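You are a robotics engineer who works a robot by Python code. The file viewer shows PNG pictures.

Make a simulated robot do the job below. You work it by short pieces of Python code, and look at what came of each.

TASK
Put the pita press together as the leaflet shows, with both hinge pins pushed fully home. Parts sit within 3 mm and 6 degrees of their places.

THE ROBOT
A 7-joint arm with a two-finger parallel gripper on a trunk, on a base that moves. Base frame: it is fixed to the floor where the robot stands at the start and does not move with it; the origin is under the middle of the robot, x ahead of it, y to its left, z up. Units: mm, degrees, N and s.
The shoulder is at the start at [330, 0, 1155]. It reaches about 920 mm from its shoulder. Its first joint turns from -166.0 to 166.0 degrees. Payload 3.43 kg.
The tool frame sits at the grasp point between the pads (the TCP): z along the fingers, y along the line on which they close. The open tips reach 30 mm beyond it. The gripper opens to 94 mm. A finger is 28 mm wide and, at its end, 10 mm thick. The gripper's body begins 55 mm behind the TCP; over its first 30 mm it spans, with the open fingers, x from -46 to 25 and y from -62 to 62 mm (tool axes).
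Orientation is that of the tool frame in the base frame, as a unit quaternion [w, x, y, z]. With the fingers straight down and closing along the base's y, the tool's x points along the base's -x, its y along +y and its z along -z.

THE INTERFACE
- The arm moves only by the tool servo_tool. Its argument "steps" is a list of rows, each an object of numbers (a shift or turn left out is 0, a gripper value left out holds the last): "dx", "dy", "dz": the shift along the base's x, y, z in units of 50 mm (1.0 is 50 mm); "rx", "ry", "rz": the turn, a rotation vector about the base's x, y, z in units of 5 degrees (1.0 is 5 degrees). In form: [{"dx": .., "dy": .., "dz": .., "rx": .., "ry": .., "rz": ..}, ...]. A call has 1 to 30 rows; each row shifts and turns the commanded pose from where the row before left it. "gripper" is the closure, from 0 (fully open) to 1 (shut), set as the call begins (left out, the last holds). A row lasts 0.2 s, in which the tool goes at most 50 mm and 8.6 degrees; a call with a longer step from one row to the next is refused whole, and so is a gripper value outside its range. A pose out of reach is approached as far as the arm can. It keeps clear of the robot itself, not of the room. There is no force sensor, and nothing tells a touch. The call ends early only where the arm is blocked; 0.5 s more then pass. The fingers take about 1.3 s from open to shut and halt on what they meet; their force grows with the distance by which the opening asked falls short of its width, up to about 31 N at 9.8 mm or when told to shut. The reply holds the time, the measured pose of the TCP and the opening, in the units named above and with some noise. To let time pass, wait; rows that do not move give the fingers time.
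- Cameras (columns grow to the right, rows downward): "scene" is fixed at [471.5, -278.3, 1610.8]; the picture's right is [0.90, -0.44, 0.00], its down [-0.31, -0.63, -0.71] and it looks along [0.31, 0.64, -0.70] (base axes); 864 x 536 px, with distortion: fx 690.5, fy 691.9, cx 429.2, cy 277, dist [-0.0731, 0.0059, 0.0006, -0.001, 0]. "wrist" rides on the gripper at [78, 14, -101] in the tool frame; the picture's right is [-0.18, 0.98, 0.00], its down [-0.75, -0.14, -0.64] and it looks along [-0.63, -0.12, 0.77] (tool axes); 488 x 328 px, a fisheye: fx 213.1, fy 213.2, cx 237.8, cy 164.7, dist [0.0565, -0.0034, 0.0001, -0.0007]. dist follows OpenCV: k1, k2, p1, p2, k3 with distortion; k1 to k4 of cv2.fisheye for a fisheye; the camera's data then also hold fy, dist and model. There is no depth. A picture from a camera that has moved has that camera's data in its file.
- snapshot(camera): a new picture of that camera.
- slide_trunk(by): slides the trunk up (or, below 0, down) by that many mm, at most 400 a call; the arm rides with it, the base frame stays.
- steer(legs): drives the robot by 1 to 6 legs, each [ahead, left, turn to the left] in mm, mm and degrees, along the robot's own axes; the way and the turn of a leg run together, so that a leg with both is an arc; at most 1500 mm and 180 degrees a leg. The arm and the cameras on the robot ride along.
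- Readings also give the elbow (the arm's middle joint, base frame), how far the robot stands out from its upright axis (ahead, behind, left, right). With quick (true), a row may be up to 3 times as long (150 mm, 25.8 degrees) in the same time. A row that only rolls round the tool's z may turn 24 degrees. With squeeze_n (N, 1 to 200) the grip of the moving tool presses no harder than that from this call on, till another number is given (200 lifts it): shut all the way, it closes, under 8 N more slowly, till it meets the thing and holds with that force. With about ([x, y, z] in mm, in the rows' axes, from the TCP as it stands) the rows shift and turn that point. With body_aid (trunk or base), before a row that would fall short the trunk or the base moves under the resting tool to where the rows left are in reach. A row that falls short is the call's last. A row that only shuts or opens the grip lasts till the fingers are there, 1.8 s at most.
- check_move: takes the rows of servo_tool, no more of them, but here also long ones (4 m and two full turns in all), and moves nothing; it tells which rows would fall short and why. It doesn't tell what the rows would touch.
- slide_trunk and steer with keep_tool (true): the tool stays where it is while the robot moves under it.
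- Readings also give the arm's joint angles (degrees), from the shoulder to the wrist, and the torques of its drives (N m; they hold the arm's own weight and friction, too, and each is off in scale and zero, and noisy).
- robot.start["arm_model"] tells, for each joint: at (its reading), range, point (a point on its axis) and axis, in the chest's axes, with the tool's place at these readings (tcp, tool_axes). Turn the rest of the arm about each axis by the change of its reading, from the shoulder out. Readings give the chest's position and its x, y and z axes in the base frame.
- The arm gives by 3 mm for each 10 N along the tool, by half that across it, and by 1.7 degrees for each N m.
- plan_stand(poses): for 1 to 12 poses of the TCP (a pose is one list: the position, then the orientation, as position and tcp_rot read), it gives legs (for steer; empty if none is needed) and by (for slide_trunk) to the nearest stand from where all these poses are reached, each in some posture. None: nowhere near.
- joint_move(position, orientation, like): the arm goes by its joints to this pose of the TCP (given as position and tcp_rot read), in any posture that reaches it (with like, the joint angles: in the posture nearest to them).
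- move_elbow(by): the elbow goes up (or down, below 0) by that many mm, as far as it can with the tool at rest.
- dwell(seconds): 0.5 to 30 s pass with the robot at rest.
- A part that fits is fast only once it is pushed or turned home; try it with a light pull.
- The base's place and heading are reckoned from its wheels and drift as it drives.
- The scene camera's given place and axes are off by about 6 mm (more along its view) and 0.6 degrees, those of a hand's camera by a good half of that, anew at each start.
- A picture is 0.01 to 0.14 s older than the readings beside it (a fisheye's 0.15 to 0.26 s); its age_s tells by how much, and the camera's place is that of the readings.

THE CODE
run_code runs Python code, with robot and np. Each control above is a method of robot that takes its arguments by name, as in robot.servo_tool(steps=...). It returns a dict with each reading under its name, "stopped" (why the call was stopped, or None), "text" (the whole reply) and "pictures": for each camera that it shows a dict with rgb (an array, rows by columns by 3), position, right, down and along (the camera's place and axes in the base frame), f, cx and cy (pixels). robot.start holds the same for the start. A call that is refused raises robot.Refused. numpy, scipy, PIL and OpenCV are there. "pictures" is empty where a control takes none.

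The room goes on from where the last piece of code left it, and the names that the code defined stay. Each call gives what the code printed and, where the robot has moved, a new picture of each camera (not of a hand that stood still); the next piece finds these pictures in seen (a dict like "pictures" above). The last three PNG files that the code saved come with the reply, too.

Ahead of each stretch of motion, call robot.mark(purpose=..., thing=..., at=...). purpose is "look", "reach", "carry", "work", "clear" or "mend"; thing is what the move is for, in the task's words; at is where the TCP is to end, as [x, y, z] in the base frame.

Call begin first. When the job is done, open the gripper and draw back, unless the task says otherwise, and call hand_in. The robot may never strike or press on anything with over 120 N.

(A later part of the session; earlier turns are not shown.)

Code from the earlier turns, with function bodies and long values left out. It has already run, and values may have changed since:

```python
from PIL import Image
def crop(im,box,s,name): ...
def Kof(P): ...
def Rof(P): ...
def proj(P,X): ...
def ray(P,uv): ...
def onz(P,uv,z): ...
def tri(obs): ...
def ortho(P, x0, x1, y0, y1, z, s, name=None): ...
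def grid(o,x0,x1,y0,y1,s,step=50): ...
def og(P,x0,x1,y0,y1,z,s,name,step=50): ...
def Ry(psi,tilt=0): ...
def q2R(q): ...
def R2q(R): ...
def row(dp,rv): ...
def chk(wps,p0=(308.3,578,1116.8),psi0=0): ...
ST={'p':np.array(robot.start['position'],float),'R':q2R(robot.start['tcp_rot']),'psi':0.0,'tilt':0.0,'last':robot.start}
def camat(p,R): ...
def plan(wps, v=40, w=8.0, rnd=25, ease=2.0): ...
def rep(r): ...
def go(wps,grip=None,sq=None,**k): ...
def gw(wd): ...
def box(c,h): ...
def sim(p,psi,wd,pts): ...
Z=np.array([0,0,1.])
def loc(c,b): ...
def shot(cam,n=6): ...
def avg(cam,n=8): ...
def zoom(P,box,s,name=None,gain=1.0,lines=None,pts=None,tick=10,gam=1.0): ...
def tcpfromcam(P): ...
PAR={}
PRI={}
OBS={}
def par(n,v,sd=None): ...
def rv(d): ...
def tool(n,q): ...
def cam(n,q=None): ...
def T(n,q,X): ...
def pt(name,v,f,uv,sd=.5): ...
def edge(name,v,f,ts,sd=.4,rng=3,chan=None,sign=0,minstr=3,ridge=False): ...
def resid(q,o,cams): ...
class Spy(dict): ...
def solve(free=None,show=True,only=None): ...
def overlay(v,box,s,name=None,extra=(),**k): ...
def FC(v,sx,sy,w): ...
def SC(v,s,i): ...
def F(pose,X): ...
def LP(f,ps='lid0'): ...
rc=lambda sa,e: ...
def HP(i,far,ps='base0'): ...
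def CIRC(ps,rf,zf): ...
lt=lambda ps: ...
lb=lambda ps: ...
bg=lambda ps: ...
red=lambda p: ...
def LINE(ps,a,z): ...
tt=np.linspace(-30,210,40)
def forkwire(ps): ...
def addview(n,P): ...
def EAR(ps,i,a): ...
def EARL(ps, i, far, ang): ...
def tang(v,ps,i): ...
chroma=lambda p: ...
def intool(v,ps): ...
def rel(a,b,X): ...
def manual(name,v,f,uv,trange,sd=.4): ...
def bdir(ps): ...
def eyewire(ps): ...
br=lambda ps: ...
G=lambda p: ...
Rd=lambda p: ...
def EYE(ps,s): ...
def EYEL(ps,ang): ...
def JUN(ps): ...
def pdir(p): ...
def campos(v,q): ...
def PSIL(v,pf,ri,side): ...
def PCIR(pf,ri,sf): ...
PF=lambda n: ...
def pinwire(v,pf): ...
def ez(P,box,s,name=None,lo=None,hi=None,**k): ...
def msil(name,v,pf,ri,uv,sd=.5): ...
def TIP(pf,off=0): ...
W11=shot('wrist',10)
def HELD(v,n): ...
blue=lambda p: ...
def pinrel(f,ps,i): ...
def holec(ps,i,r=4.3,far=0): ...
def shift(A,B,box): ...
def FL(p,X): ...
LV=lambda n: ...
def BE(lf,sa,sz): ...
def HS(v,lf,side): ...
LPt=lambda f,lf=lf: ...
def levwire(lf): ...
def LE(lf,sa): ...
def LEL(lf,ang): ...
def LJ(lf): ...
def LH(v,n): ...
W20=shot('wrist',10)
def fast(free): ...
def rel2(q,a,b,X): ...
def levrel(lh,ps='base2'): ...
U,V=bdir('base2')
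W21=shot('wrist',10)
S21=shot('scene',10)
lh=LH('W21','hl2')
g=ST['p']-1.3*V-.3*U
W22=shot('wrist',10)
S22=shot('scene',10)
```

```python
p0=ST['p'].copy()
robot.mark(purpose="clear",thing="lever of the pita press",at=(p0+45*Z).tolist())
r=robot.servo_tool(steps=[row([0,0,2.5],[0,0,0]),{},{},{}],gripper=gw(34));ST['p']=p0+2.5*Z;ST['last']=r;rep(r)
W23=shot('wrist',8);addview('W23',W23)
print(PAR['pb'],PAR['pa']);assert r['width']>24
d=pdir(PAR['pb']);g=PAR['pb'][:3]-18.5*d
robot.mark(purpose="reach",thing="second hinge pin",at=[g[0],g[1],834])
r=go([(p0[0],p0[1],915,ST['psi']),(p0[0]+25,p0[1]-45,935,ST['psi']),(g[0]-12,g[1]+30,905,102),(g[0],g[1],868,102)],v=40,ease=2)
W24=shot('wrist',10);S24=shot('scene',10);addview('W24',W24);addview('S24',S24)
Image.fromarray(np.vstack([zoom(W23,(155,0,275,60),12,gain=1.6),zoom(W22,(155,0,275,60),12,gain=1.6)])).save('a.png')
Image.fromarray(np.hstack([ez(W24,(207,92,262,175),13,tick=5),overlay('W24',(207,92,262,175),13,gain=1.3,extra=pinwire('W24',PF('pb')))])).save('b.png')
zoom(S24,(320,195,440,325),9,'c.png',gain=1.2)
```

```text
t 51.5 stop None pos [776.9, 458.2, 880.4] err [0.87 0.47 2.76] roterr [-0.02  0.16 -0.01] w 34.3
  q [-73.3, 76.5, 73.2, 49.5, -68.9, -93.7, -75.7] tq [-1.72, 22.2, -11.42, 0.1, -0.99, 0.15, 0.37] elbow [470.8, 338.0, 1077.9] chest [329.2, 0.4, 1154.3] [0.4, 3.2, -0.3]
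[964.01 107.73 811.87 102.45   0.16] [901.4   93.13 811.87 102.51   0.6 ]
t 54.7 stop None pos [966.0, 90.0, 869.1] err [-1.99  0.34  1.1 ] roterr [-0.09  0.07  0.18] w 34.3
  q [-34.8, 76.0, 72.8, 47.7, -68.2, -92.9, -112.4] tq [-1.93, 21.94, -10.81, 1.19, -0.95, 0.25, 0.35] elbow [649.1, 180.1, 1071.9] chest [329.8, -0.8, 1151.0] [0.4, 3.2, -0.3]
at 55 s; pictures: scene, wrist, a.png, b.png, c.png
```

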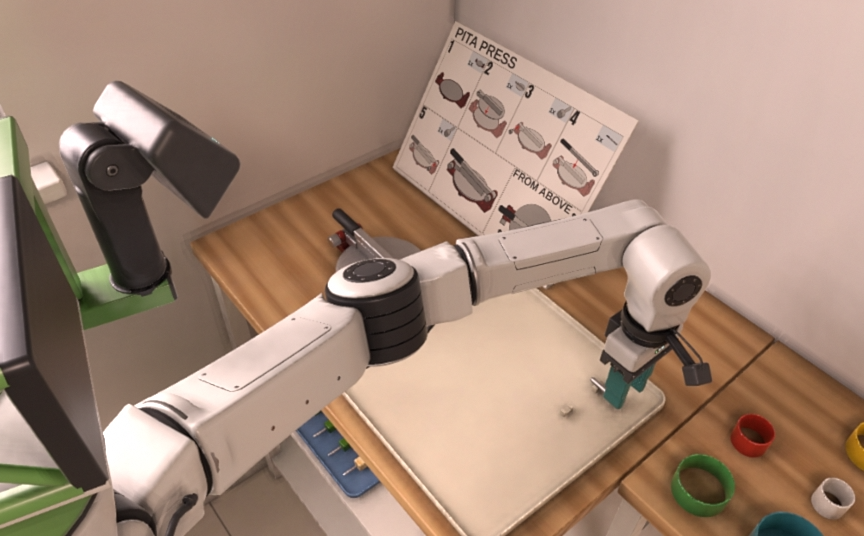

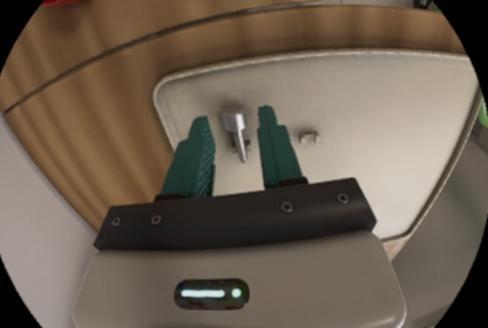

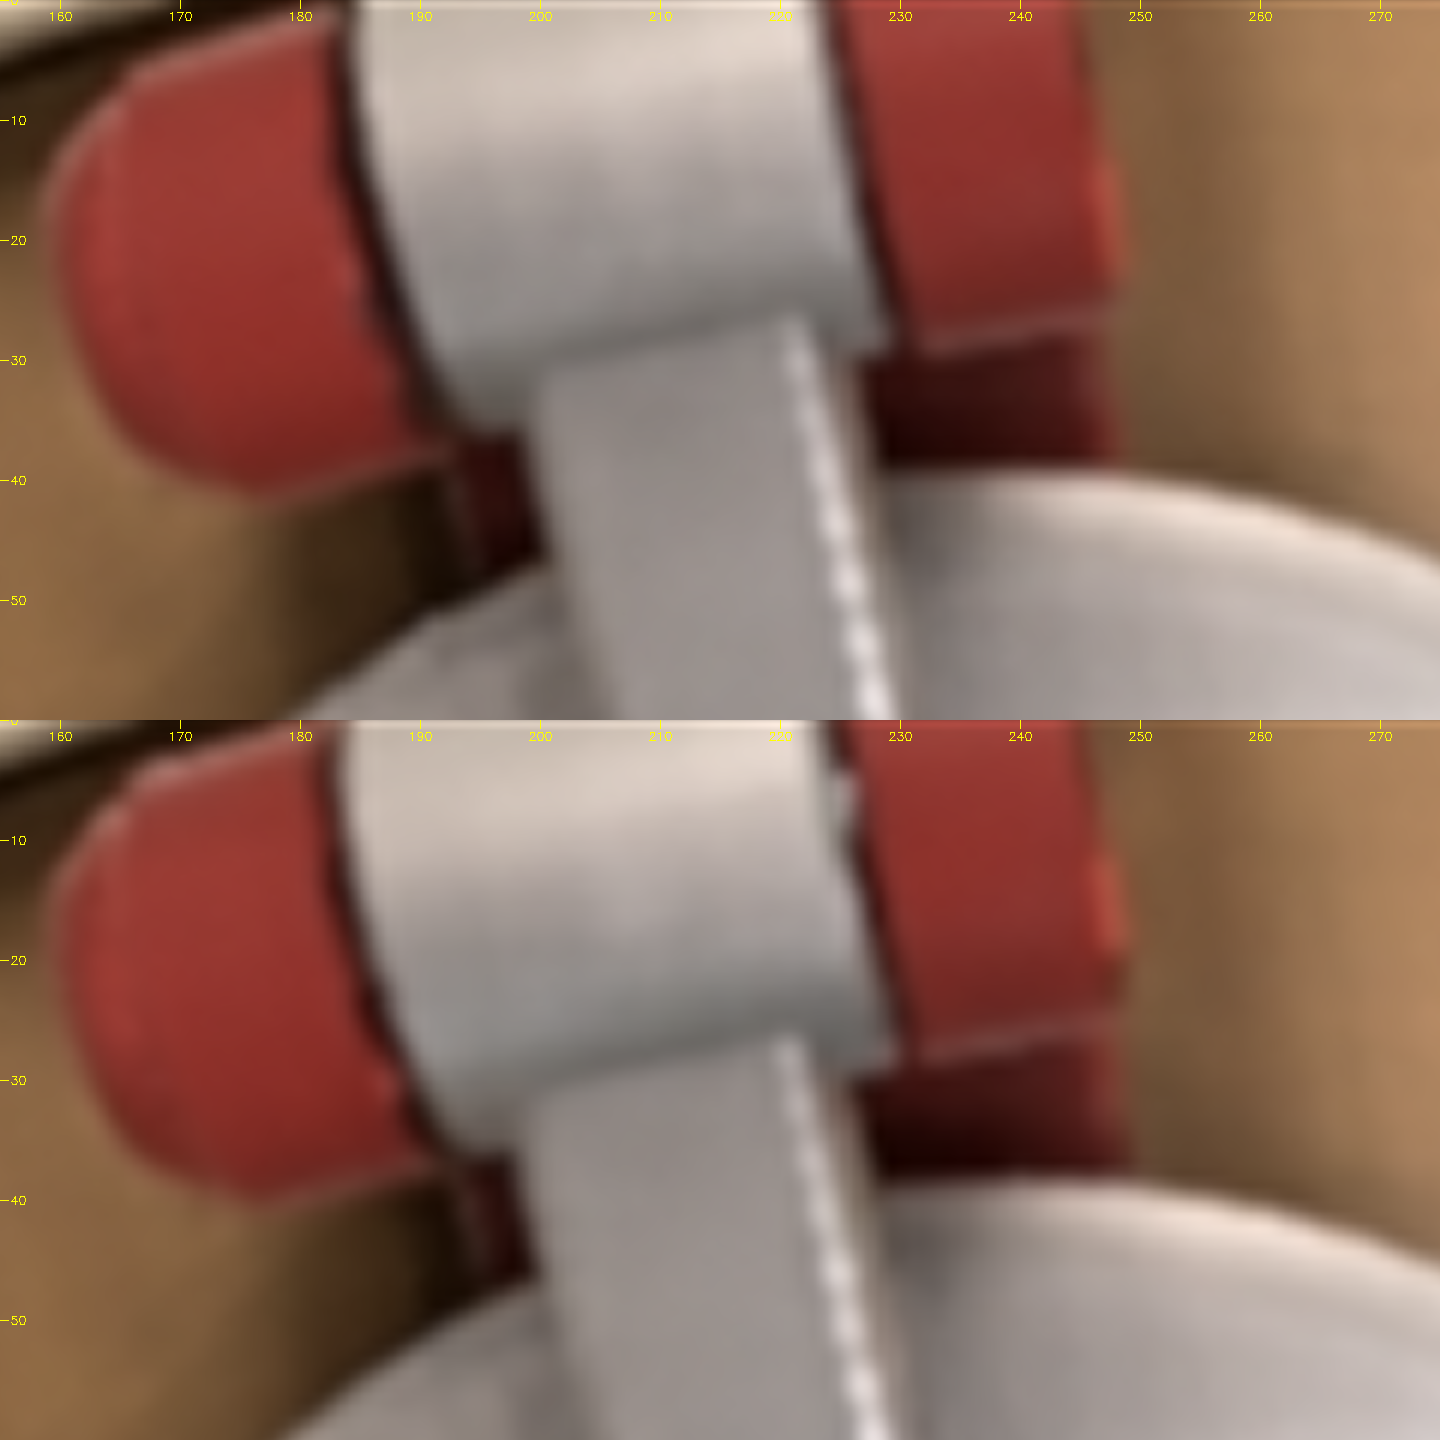

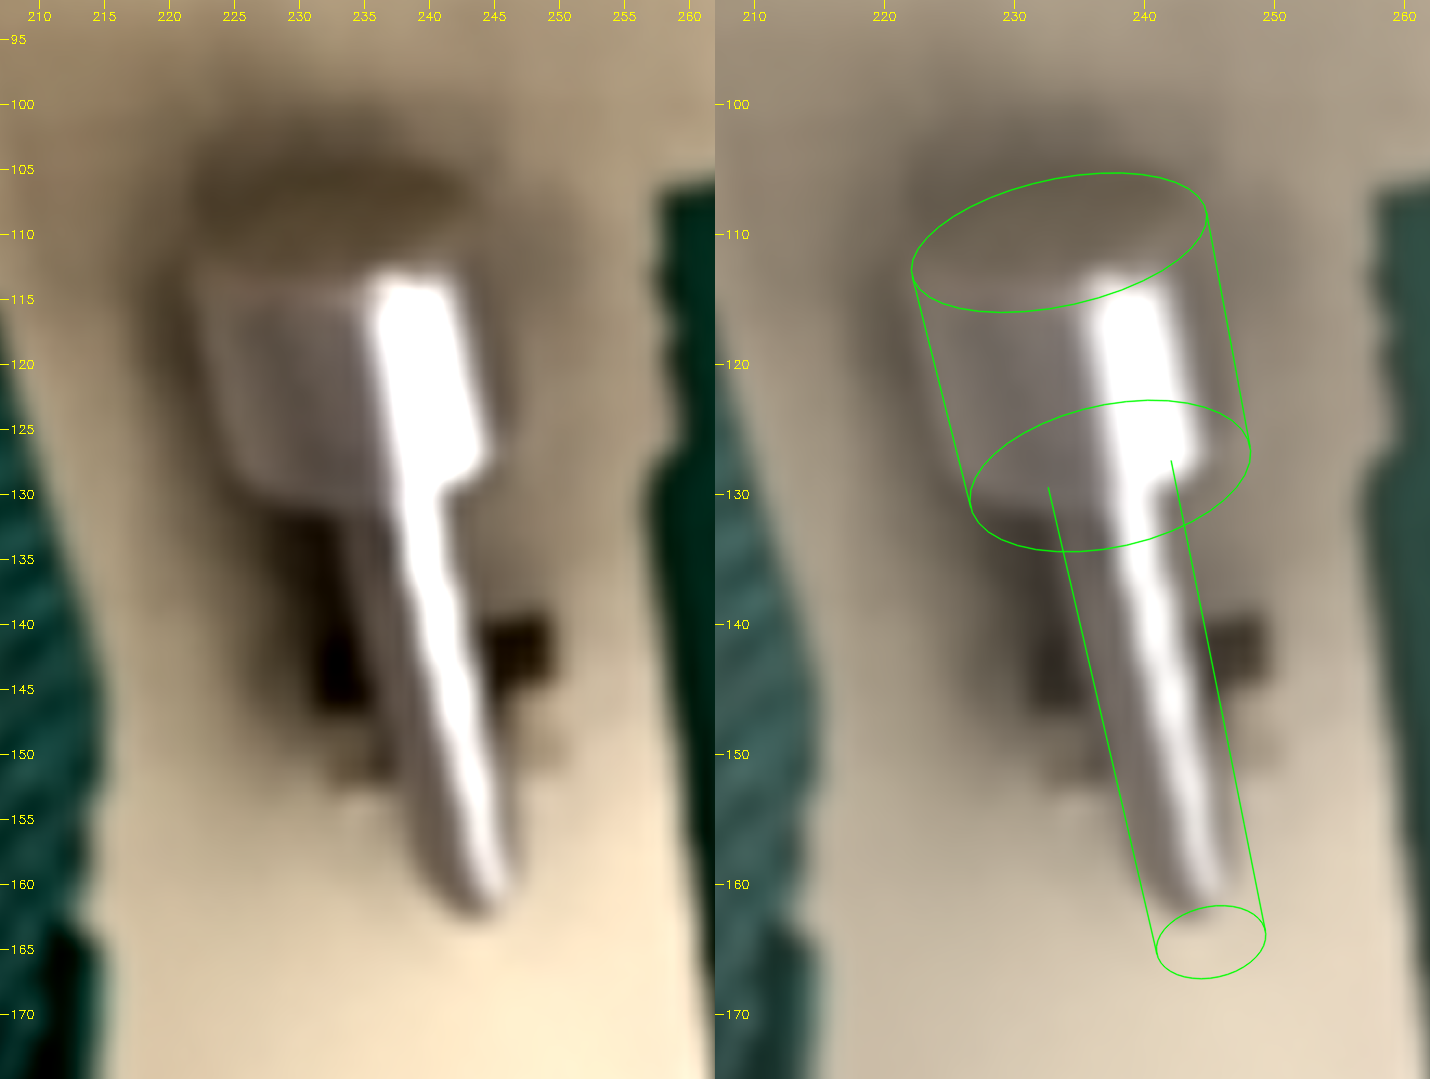

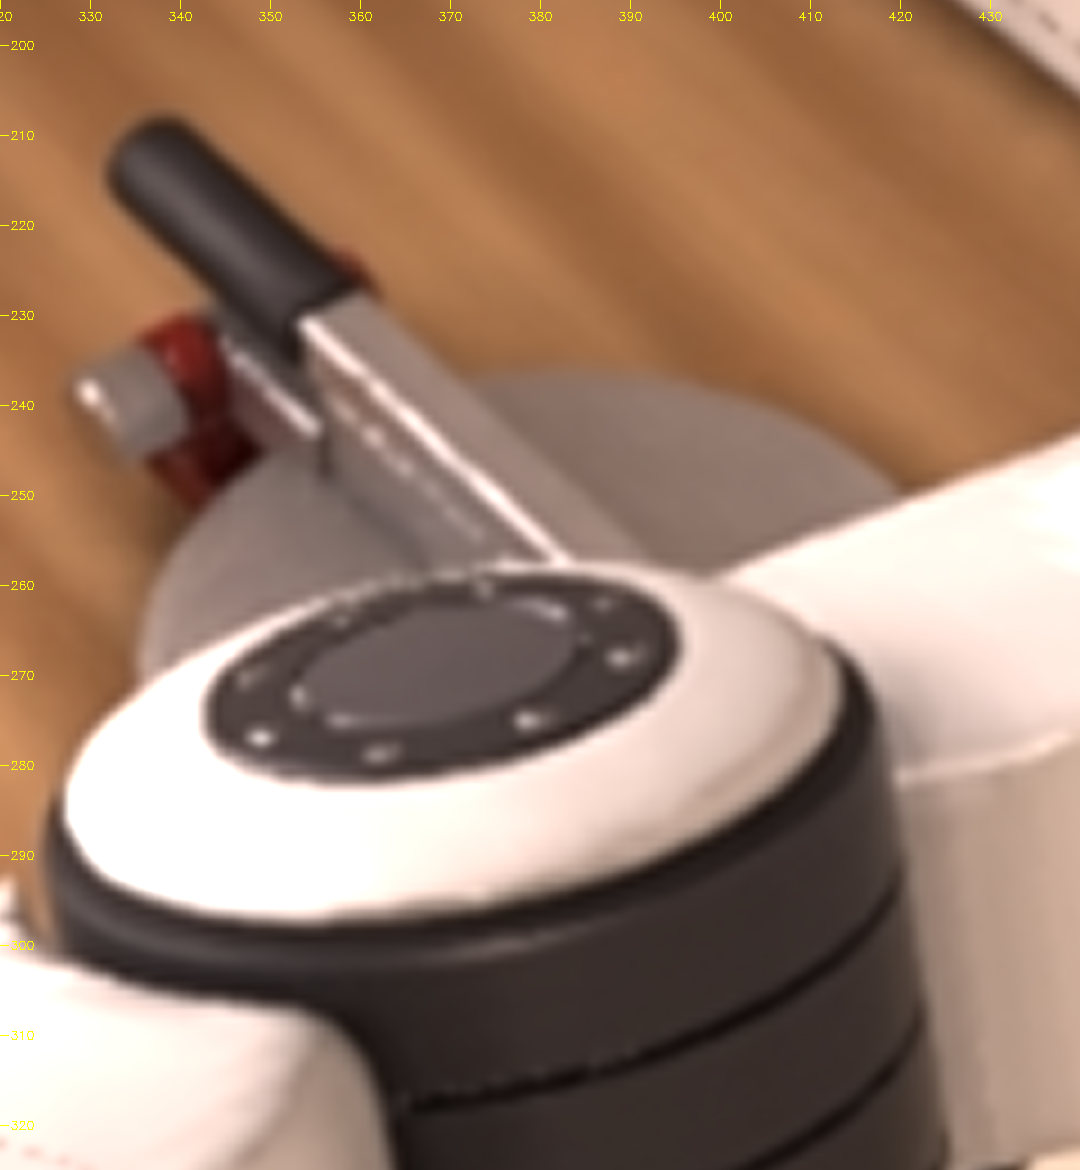

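```python
pf=PF('pb');PRI['v_W24']=(np.zeros(6),np.array([1.5,1.5,.8,.15,.15,.15]))
msil('p24hl','W24',pf,1,[(222,116),(223.2,122),(224.5,127)]);msil('p24hr','W24',pf,1,[(244.7,115),(246.2,125)],.8)
msil('p24sl','W24',pf,0,[(232.8,133),(235.5,145),(238.3,155)]);msil('p24sr','W24',pf,0,[(244.3,142),(246,150),(247,156)])
manual('p24in','W24',PCIR(pf,1,lambda q:-.7),[(227,130.3),(231,131.5),(242,129.6)],(0,180))
pt('p24t','W24',TIP(pf,-1),(243.7,161.8),.8)
solve(free=['pb','v_W24'],show=False)
p,R=tool('W24',PAR);rp=(PAR['pb'][:3]-p)@R;print(p,ST['p'],rp,PAR['pb'],PAR['v_W24'])
p10,R10=tool('W10',PAR);print('pin a, same measure',(PAR['pa'][:3]-p10)@R10)
overlay('W24',(207,92,262,175),13,'b.png',gain=1.3,extra=pinwire('W24',PF('pb')))
```

```text
[964.87  92.27 870.2 ] [967.99  89.66 868.  ] [-15.26  -2.57  58.33] [964.09 107.64 811.85 102.54   0.06] [-0.98  1.56  0.44  0.02  0.02 -0.  ]
pin a, same measure [-14.09  -1.82  61.53]
at 55 s; pictures: b.png
```

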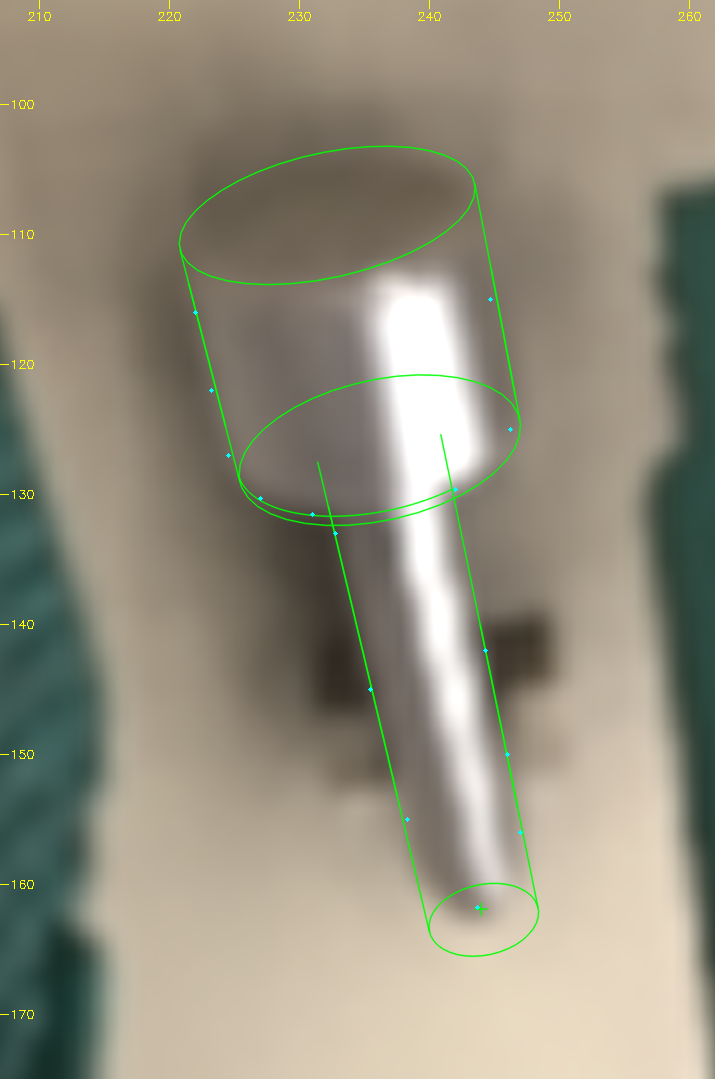

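```python
g=ST['p'].copy()+.7*pdir(PAR['pb']);g[2]=834.3
r=go([(*g,102.3)],v=16,ease=1.5)
r=robot.servo_tool(steps=[{}],gripper=1.0);ST['last']=r;rep(r)
W25=shot('wrist',10);S25=shot('scene',8);addview('W25',W25);addview('S25',S25)
Image.fromarray(np.hstack([ez(W11,(205,115,265,200),12,lo=10,hi=170),ez(W25,(205,115,265,200),12,lo=10,hi=170)])).save('a.png');zoom(S25,(575,345,665,440),10,'c.png',gain=1.2)
```

```text
t 55.9 stop None pos [969.6, 91.0, 835.8] err [1.76 0.66 1.5 ] roterr [-0.09  0.07 -0.28] w 34.3
  q [-33.8, 73.9, 74.6, 44.5, -67.9, -89.0, -110.9] tq [-1.39, 21.8, -10.96, 0.73, -0.95, 0.27, 0.39] elbow [650.0, 170.2, 1061.7] chest [329.8, 0.7, 1154.5] [0.4, 3.2, -0.3]
t 56.8 stop None pos [969.9, 91.0, 835.3] err [2.06 0.66 1.  ] roterr [-0.09  0.07  0.36] w 18.7
  q [-33.8, 73.8, 74.5, 44.4, -67.9, -89.0, -111.3] tq [-1.68, 22.1, -10.39, 0.75, -0.99, 0.1, 0.39] elbow [650.0, 170.2, 1061.7] chest [329.8, 0.7, 1154.5] [0.4, 3.2, -0.3]
at 57 s; pictures: scene, wrist, a.png, c.png
```

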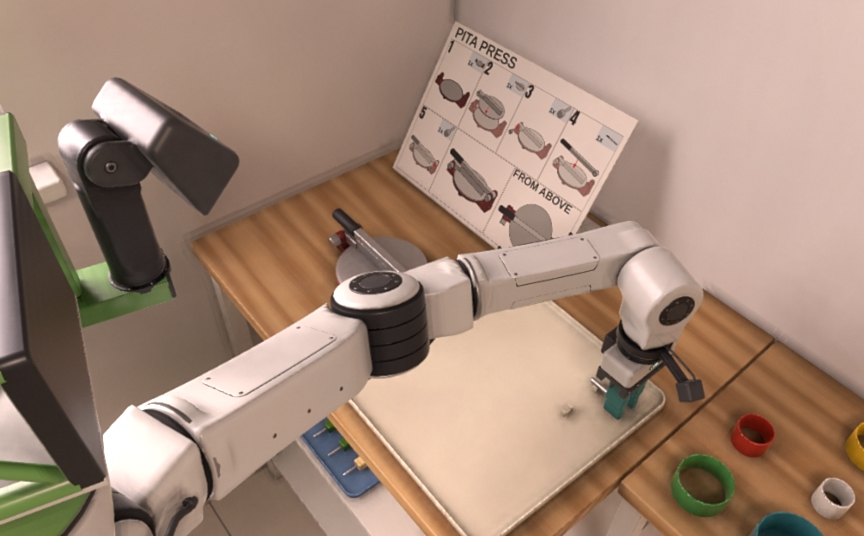

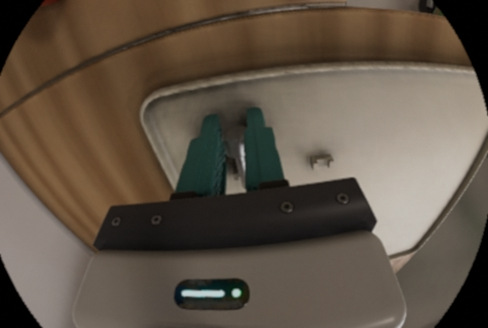

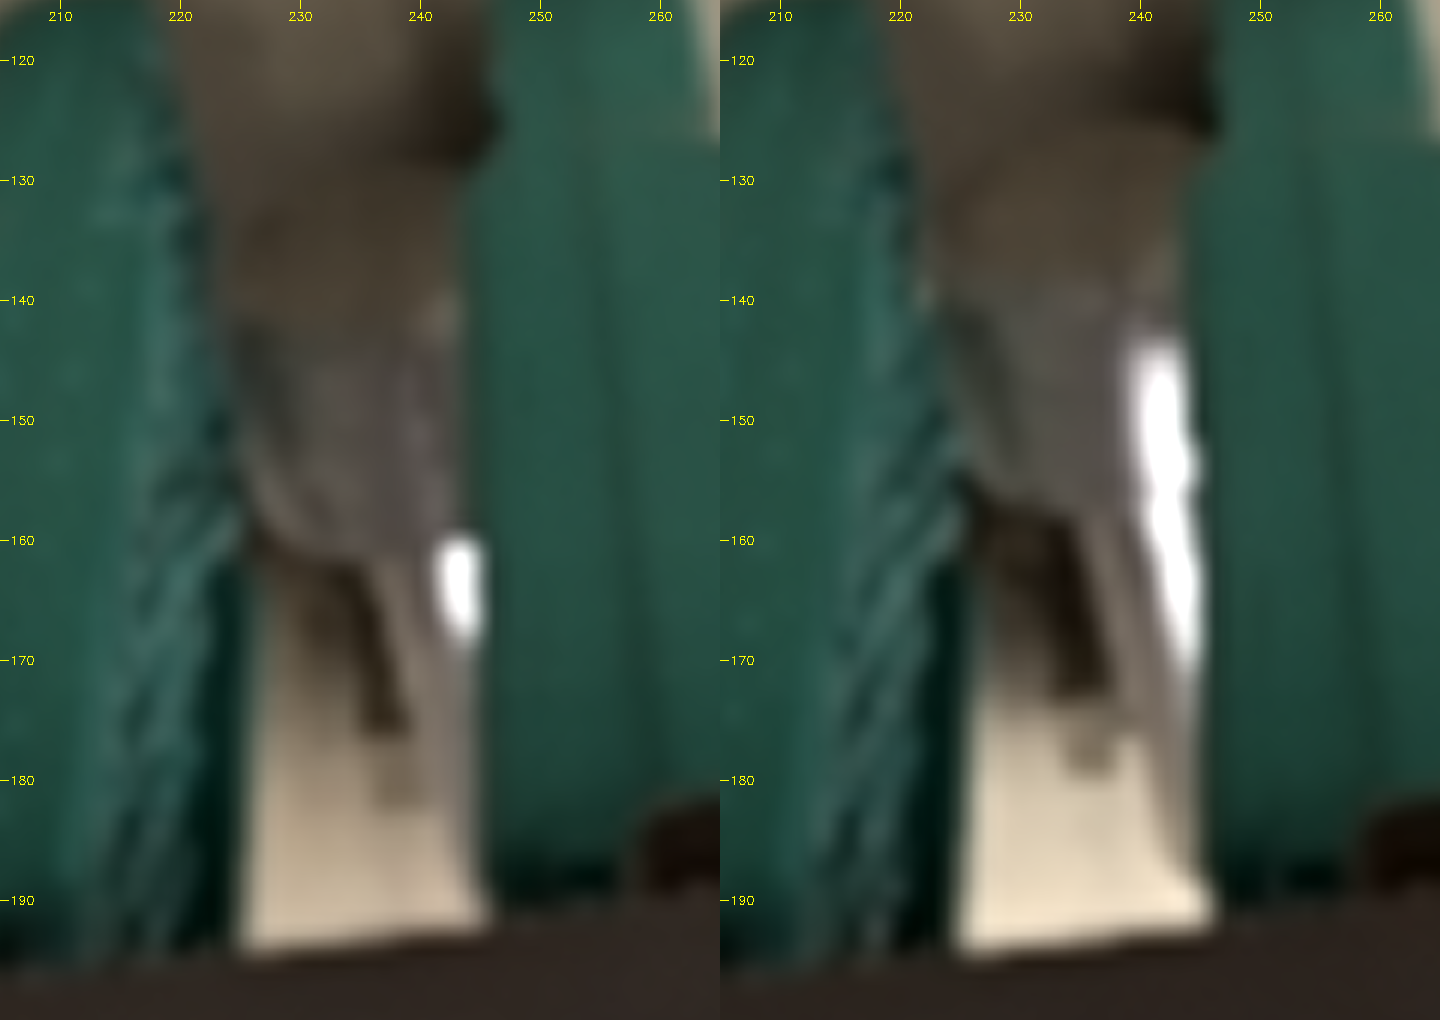

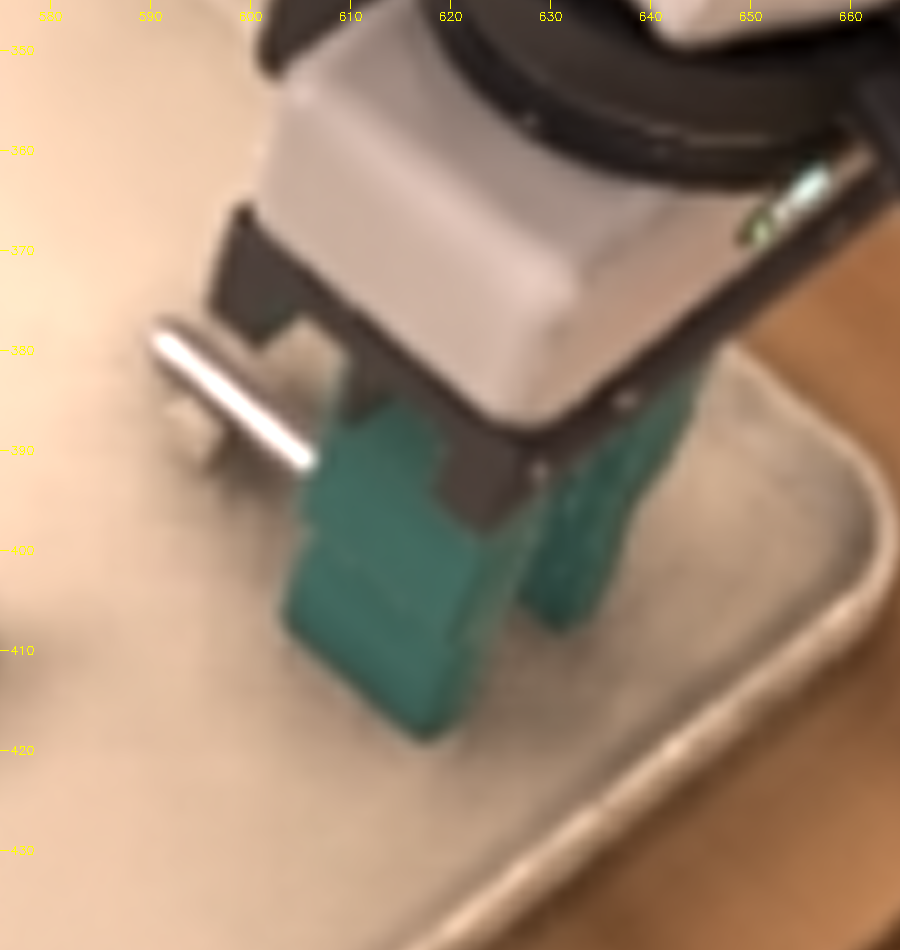

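```python
par('hb',[-17.3,-.3,24,0,0],[3,.3,3,.5,2]);hf=HELD('W25','hb');PRI['v_W25']=(np.zeros(6),np.array([1.2,1.2,.8,.15,.15,.15]))
OBS['hb_same']=('x',None,lambda q,hf=hf:(hf(q)-q['pb']),None,np.array([1.,1.,.4,2,.7]))
msil('p25sl','W25',hf,0,[(235,160),(237.5,170),(239.6,178),(241,183)])
manual('p25in','W25',PCIR(hf,1,lambda q:-.7),[(226.7,155.5),(229.5,157.5),(233.5,158.4)],(0,180))
pt('p25t','S25',TIP(hf,-1),(590.4,377.9),.5);pt('led25','S25',lambda q:T('W25',q,q['led']),(651,368),.6)
for i,(s,j,uv) in enumerate([(1,2,(637.5,384.7)),(1,3,(629,392))]): pt('ss25%d'%i,'S25',SC('W25',s,j),uv)
solve(free=['hb','v_W25','pb'],show=False);hb=PAR['hb'];print(hb,PAR['ha'],tool('W25',PAR)[0])
U,V=bdir('base2');h=PAR['hole'];hole=F(PAR['base2'],[-h[4],h[2],h[3]]);ps=PAR['base2'][3]
g=hole-(6+PAR['pind'][3]-hb[0])*U+hb[2]*Z;print(hole,g)
robot.mark(purpose="carry",thing="second hinge pin",at=g.tolist())
p0=ST['p'].copy()
r=go([(p0[0],p0[1],868,ST['psi']),(935,115,895,90),(*(g-14*U-70*V)[:2],890,ps+6),(*(g-9*U),ps),(*g,ps)],v=36,w=8.3,ease=1.8)
W26=shot('wrist',10);S26=shot('scene',10);addview('W26',W26);addview('S26',S26);hf=HELD('W26','hb')
overlay('W26',(200,100,430,240),6.5,'b.png',gain=1.4,extra=pinwire('W26',hf)+forkwire('base2')+[lt('lid6')(PAR,np.r_[0:361:5])])
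zoom(S26,(355,235,445,325),14,'c.png',gain=1.3)
```

```text
[-15.93  -0.42  23.51   0.04   0.45] [-19.49  -0.37  23.14   0.45   0.87] [966.81  92.14 835.59]
[772.75 377.54 852.91] [710.97 364.46 876.42]
t 60.5 stop None pos [712.3, 365.2, 874.7] err [ 1.33  0.74 -1.72] roterr [0.11 0.01 0.22] w 18.7
  q [-87.9, 75.9, 84.4, 83.2, -75.2, -93.7, -6.3] tq [-1.47, 17.97, -14.85, -0.15, -1.06, 0.1, 0.35] elbow [378.7, 360.0, 1065.6] chest [329.8, 0.3, 1157.0] [0.4, 3.2, -0.3]
at 61 s; pictures: scene, wrist, b.png, c.png
```

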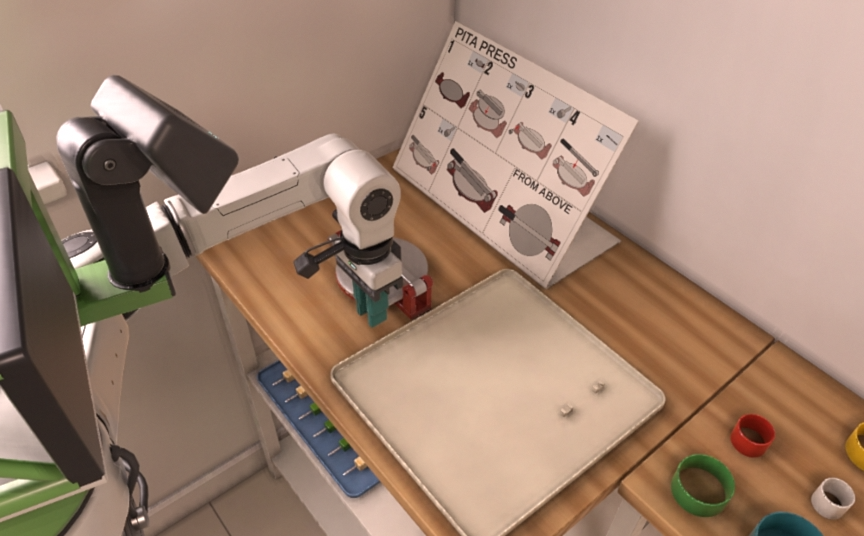

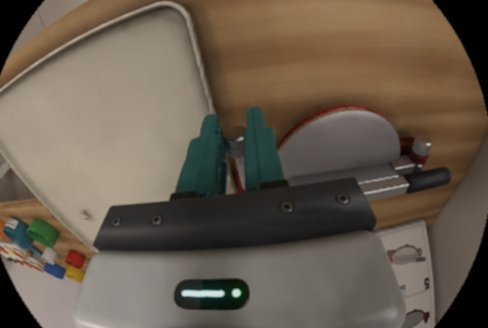

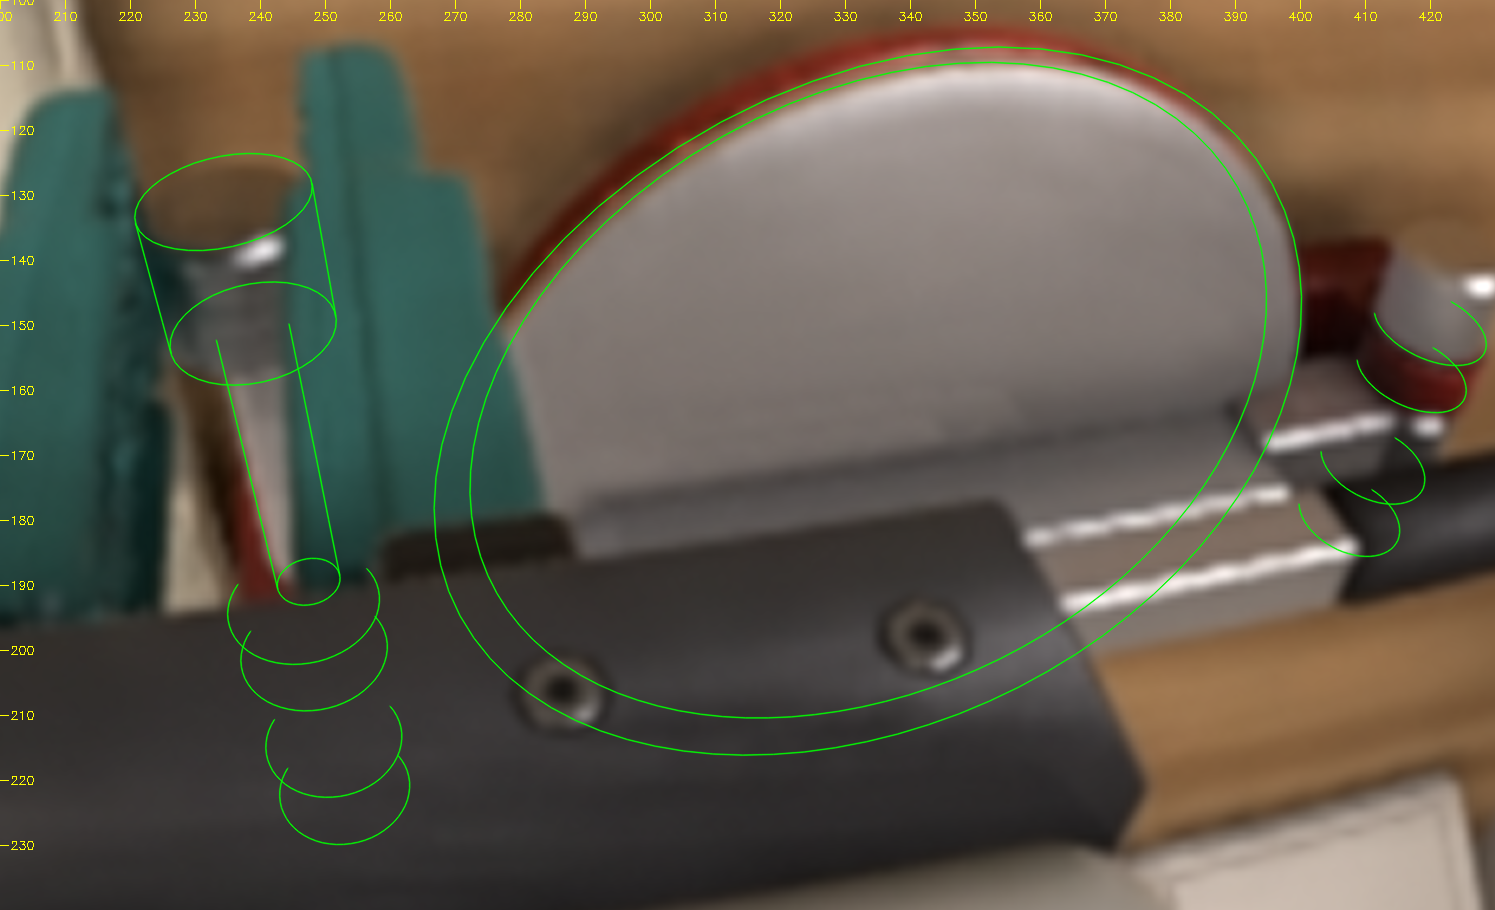

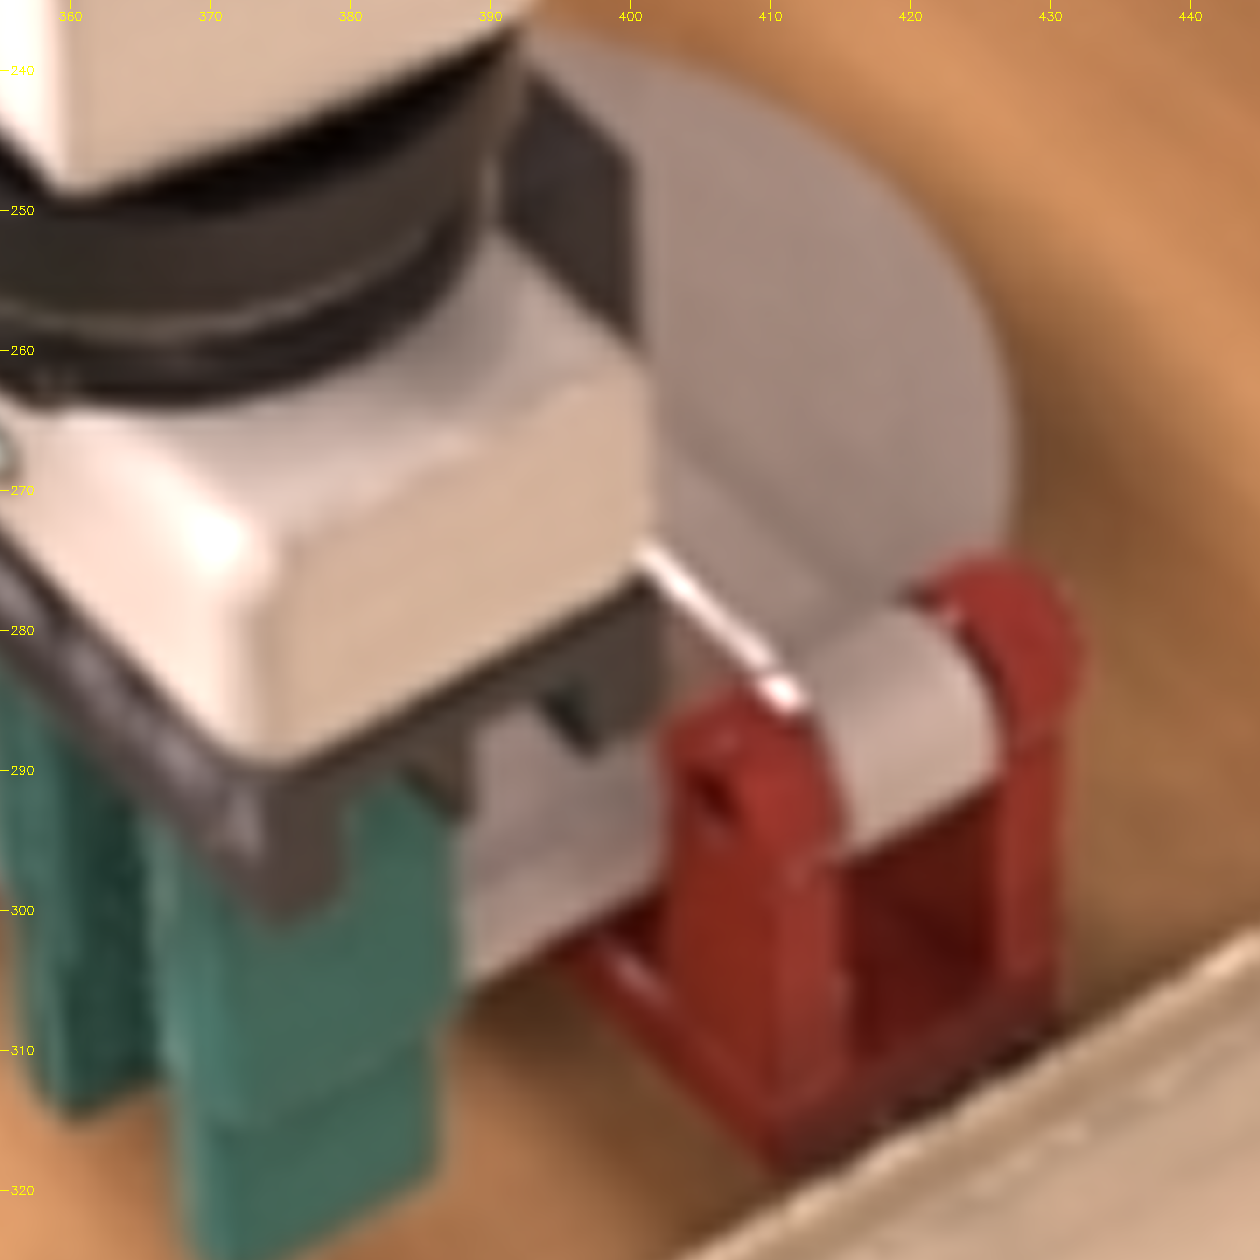

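```python
PRI['v_W26']=(np.zeros(6),np.array([1.5,1.5,1,.15,.15,.15]))
pt('f12','S12',FC('W12',1,1,18.7),(294.6,258.4),.5);pt('f26','S26',FC('W26',1,1,18.7),(360.5,315.1),.5)
pt('h26','S26',HP(1,0,'base2'),(406.2,293.1),.4)
for rg in(2.5,1.5):
    print([edge('p26s%d'%s,'S26',PSIL('S26',hf,0,s),np.r_[14:36:3],rng=rg,chan=G,sd=.3,minstr=1.5) for s in(1,)],
      edge('p26w','W26',PSIL('W26',hf,0,1),np.r_[10:36:3],rng=rg,chan=G,sd=.3),
      edge('ld26','W26',lt('lid6'),np.r_[-70:50:6],rng=rg,chan=lambda p:p[:,2]),
      edge('e26n','W26',EAR('base2',0,1),np.r_[30:100:14],rng=rg,chan=chroma,minstr=2,sd=.6),
      edge('pil26','W26',lambda q,t:F(q['base2'],np.c_[np.full(len(t),-q['hole'][4]),np.full(len(t),q['hole'][2]-q['ler'][0]),t]),np.r_[12:30:3],rng=rg,chan=chroma,sd=.4))
    solve(free=['v_W26','hb'],show=False)
pinrel(hf,'base2',1)
solve(show=False);pinrel(hf,'base2',1);print(PAR['v_W26'],PAR['hb'],tool('W26',PAR)[0],ST['p'],PAR['base2'],PAR['hole']);pinrel(HELD('W12','ha'),'base1',0)
Image.fromarray(np.hstack([overlay('W26',(215,145,265,205),14,gain=1.8,extra=pinwire('W26',hf)+forkwire('base2')[4:5]),overlay('W26',(375,120,435,180),14,gain=1.6)])).save('b.png')
Image.fromarray(np.vstack([overlay('S26',(375,275,430,312),22,gain=1.5,extra=pinwire('S26',hf)+[holec('base2',1),EAR('base2',1,0)(PAR,tt)]),ez(S26,(375,275,430,312),22,lo=20,hi=150)])).save('c.png')
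```

```text
[8] 9 16 5 6
[8] 9 20 5 5
tip rel hole (a,b,z) [-5.94  0.92 -1.38] yaw 0.41160930681037655 pitch 0.7266901576166173
tip rel hole (a,b,z) [-5.96  0.98 -1.1 ] yaw 0.1680528680414639 pitch 1.1344904665595539
[-2.08 -0.98 -0.52  0.19  0.02  0.08] [-16.7   -0.67  24.35   0.17   1.14] [710.37 365.31 875.44] [710.97 364.46 876.42] [772.48 474.59 818.9   12.3 ] [ 94.92  10.84 -95.    34.09  20.42 -10.56]
tip rel hole (a,b,z) [-7.05 -0.46  2.4 ] yaw 0.23961549633981782 pitch -0.3746874817221055
at 61 s; pictures: b.png, c.png
```

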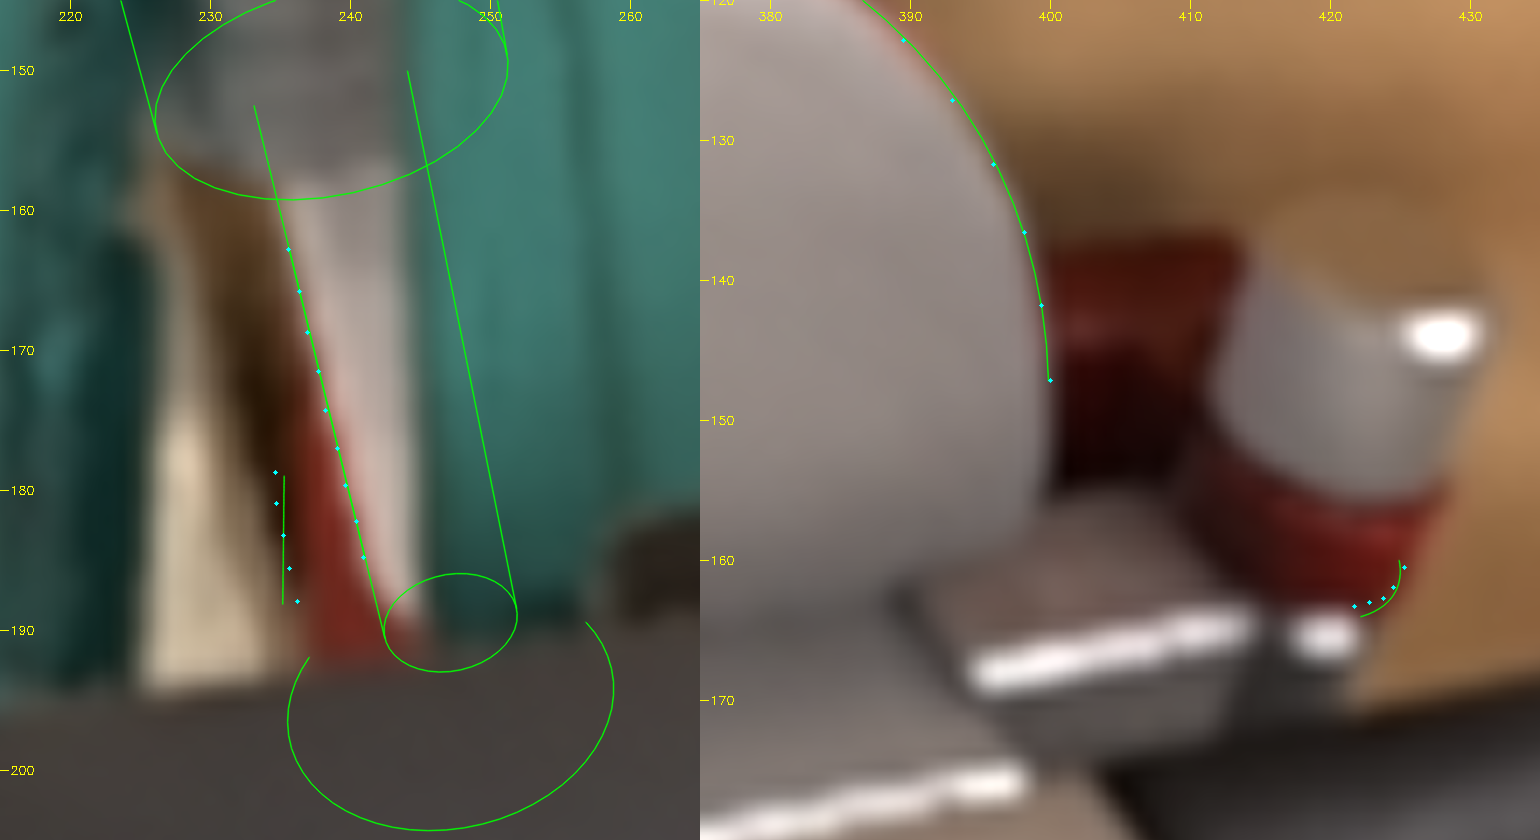

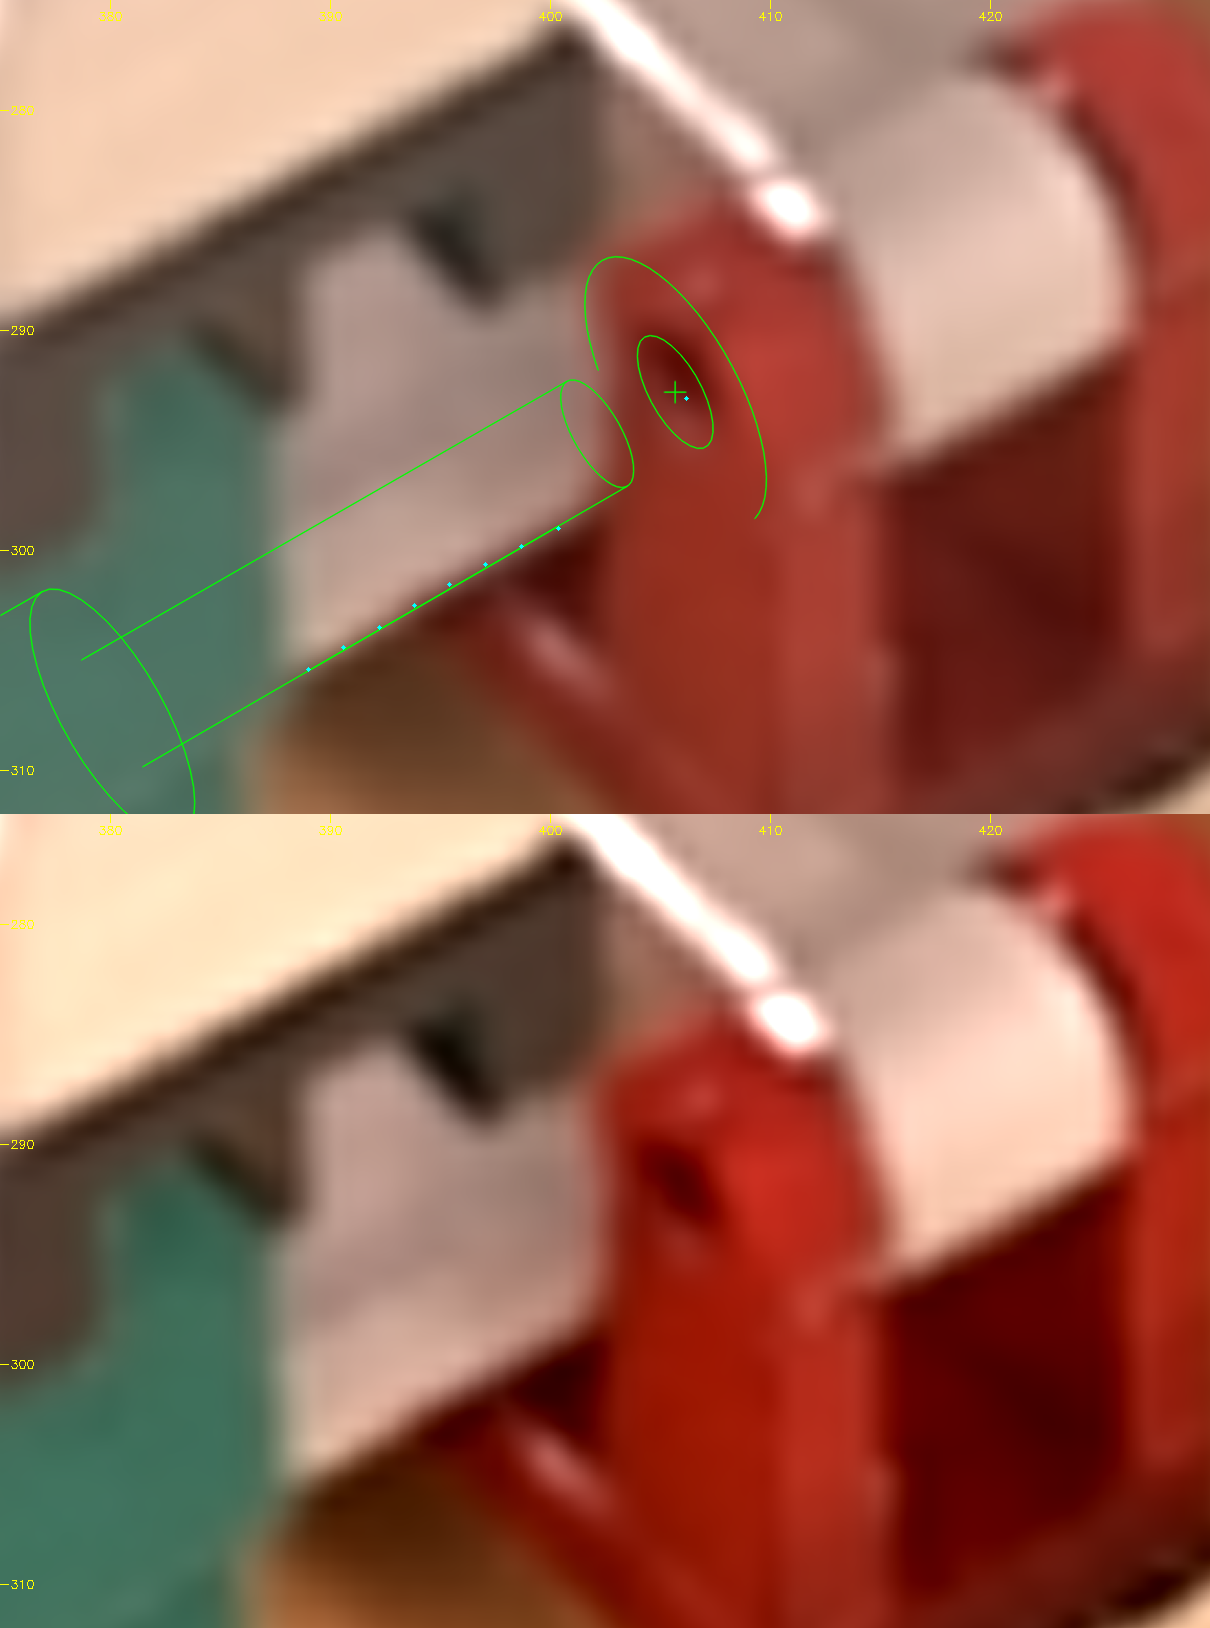

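```python
U,V=bdir('base2');p0=ST['p'].copy();ps=ST['psi']
robot.mark(purpose="work",thing="second hinge pin",at=(p0+51*U).tolist())
r=go([(*(p0+24*U-.2*V),ps)],v=4,ease=1)
W27=shot('wrist',8);S27=shot('scene',8);addview('W27',W27);addview('S27',S27)
Image.fromarray(np.vstack([zoom(S26,(325,225,445,325),8,gain=1.3),zoom(S27,(325,225,445,325),8,gain=1.3)])).save('c.png')
zoom(W27,(200,90,465,215),5.8,'b.png',gain=1.5)
print(shift(S26,S27,(412,296,436,320)),shift(S26,S27,(420,270,436,290)))
```

```text
t 62.4 stop None pos [734.5, 369.7, 877.5] err [0.04 0.33 1.08] roterr [0.  0.  0.1] w 18.7
  q [-84.2, 77.2, 84.3, 78.3, -76.3, -92.9, -5.1] tq [-1.97, 19.96, -14.9, -1.47, -0.84, 0.17, 0.37] elbow [404.2, 356.1, 1073.2] chest [330.4, 0.4, 1152.9] [0.4, 3.2, -0.3]
[0.02 0.01] [ 0.15 -0.11]
at 62 s; pictures: scene, wrist, c.png, b.png
```

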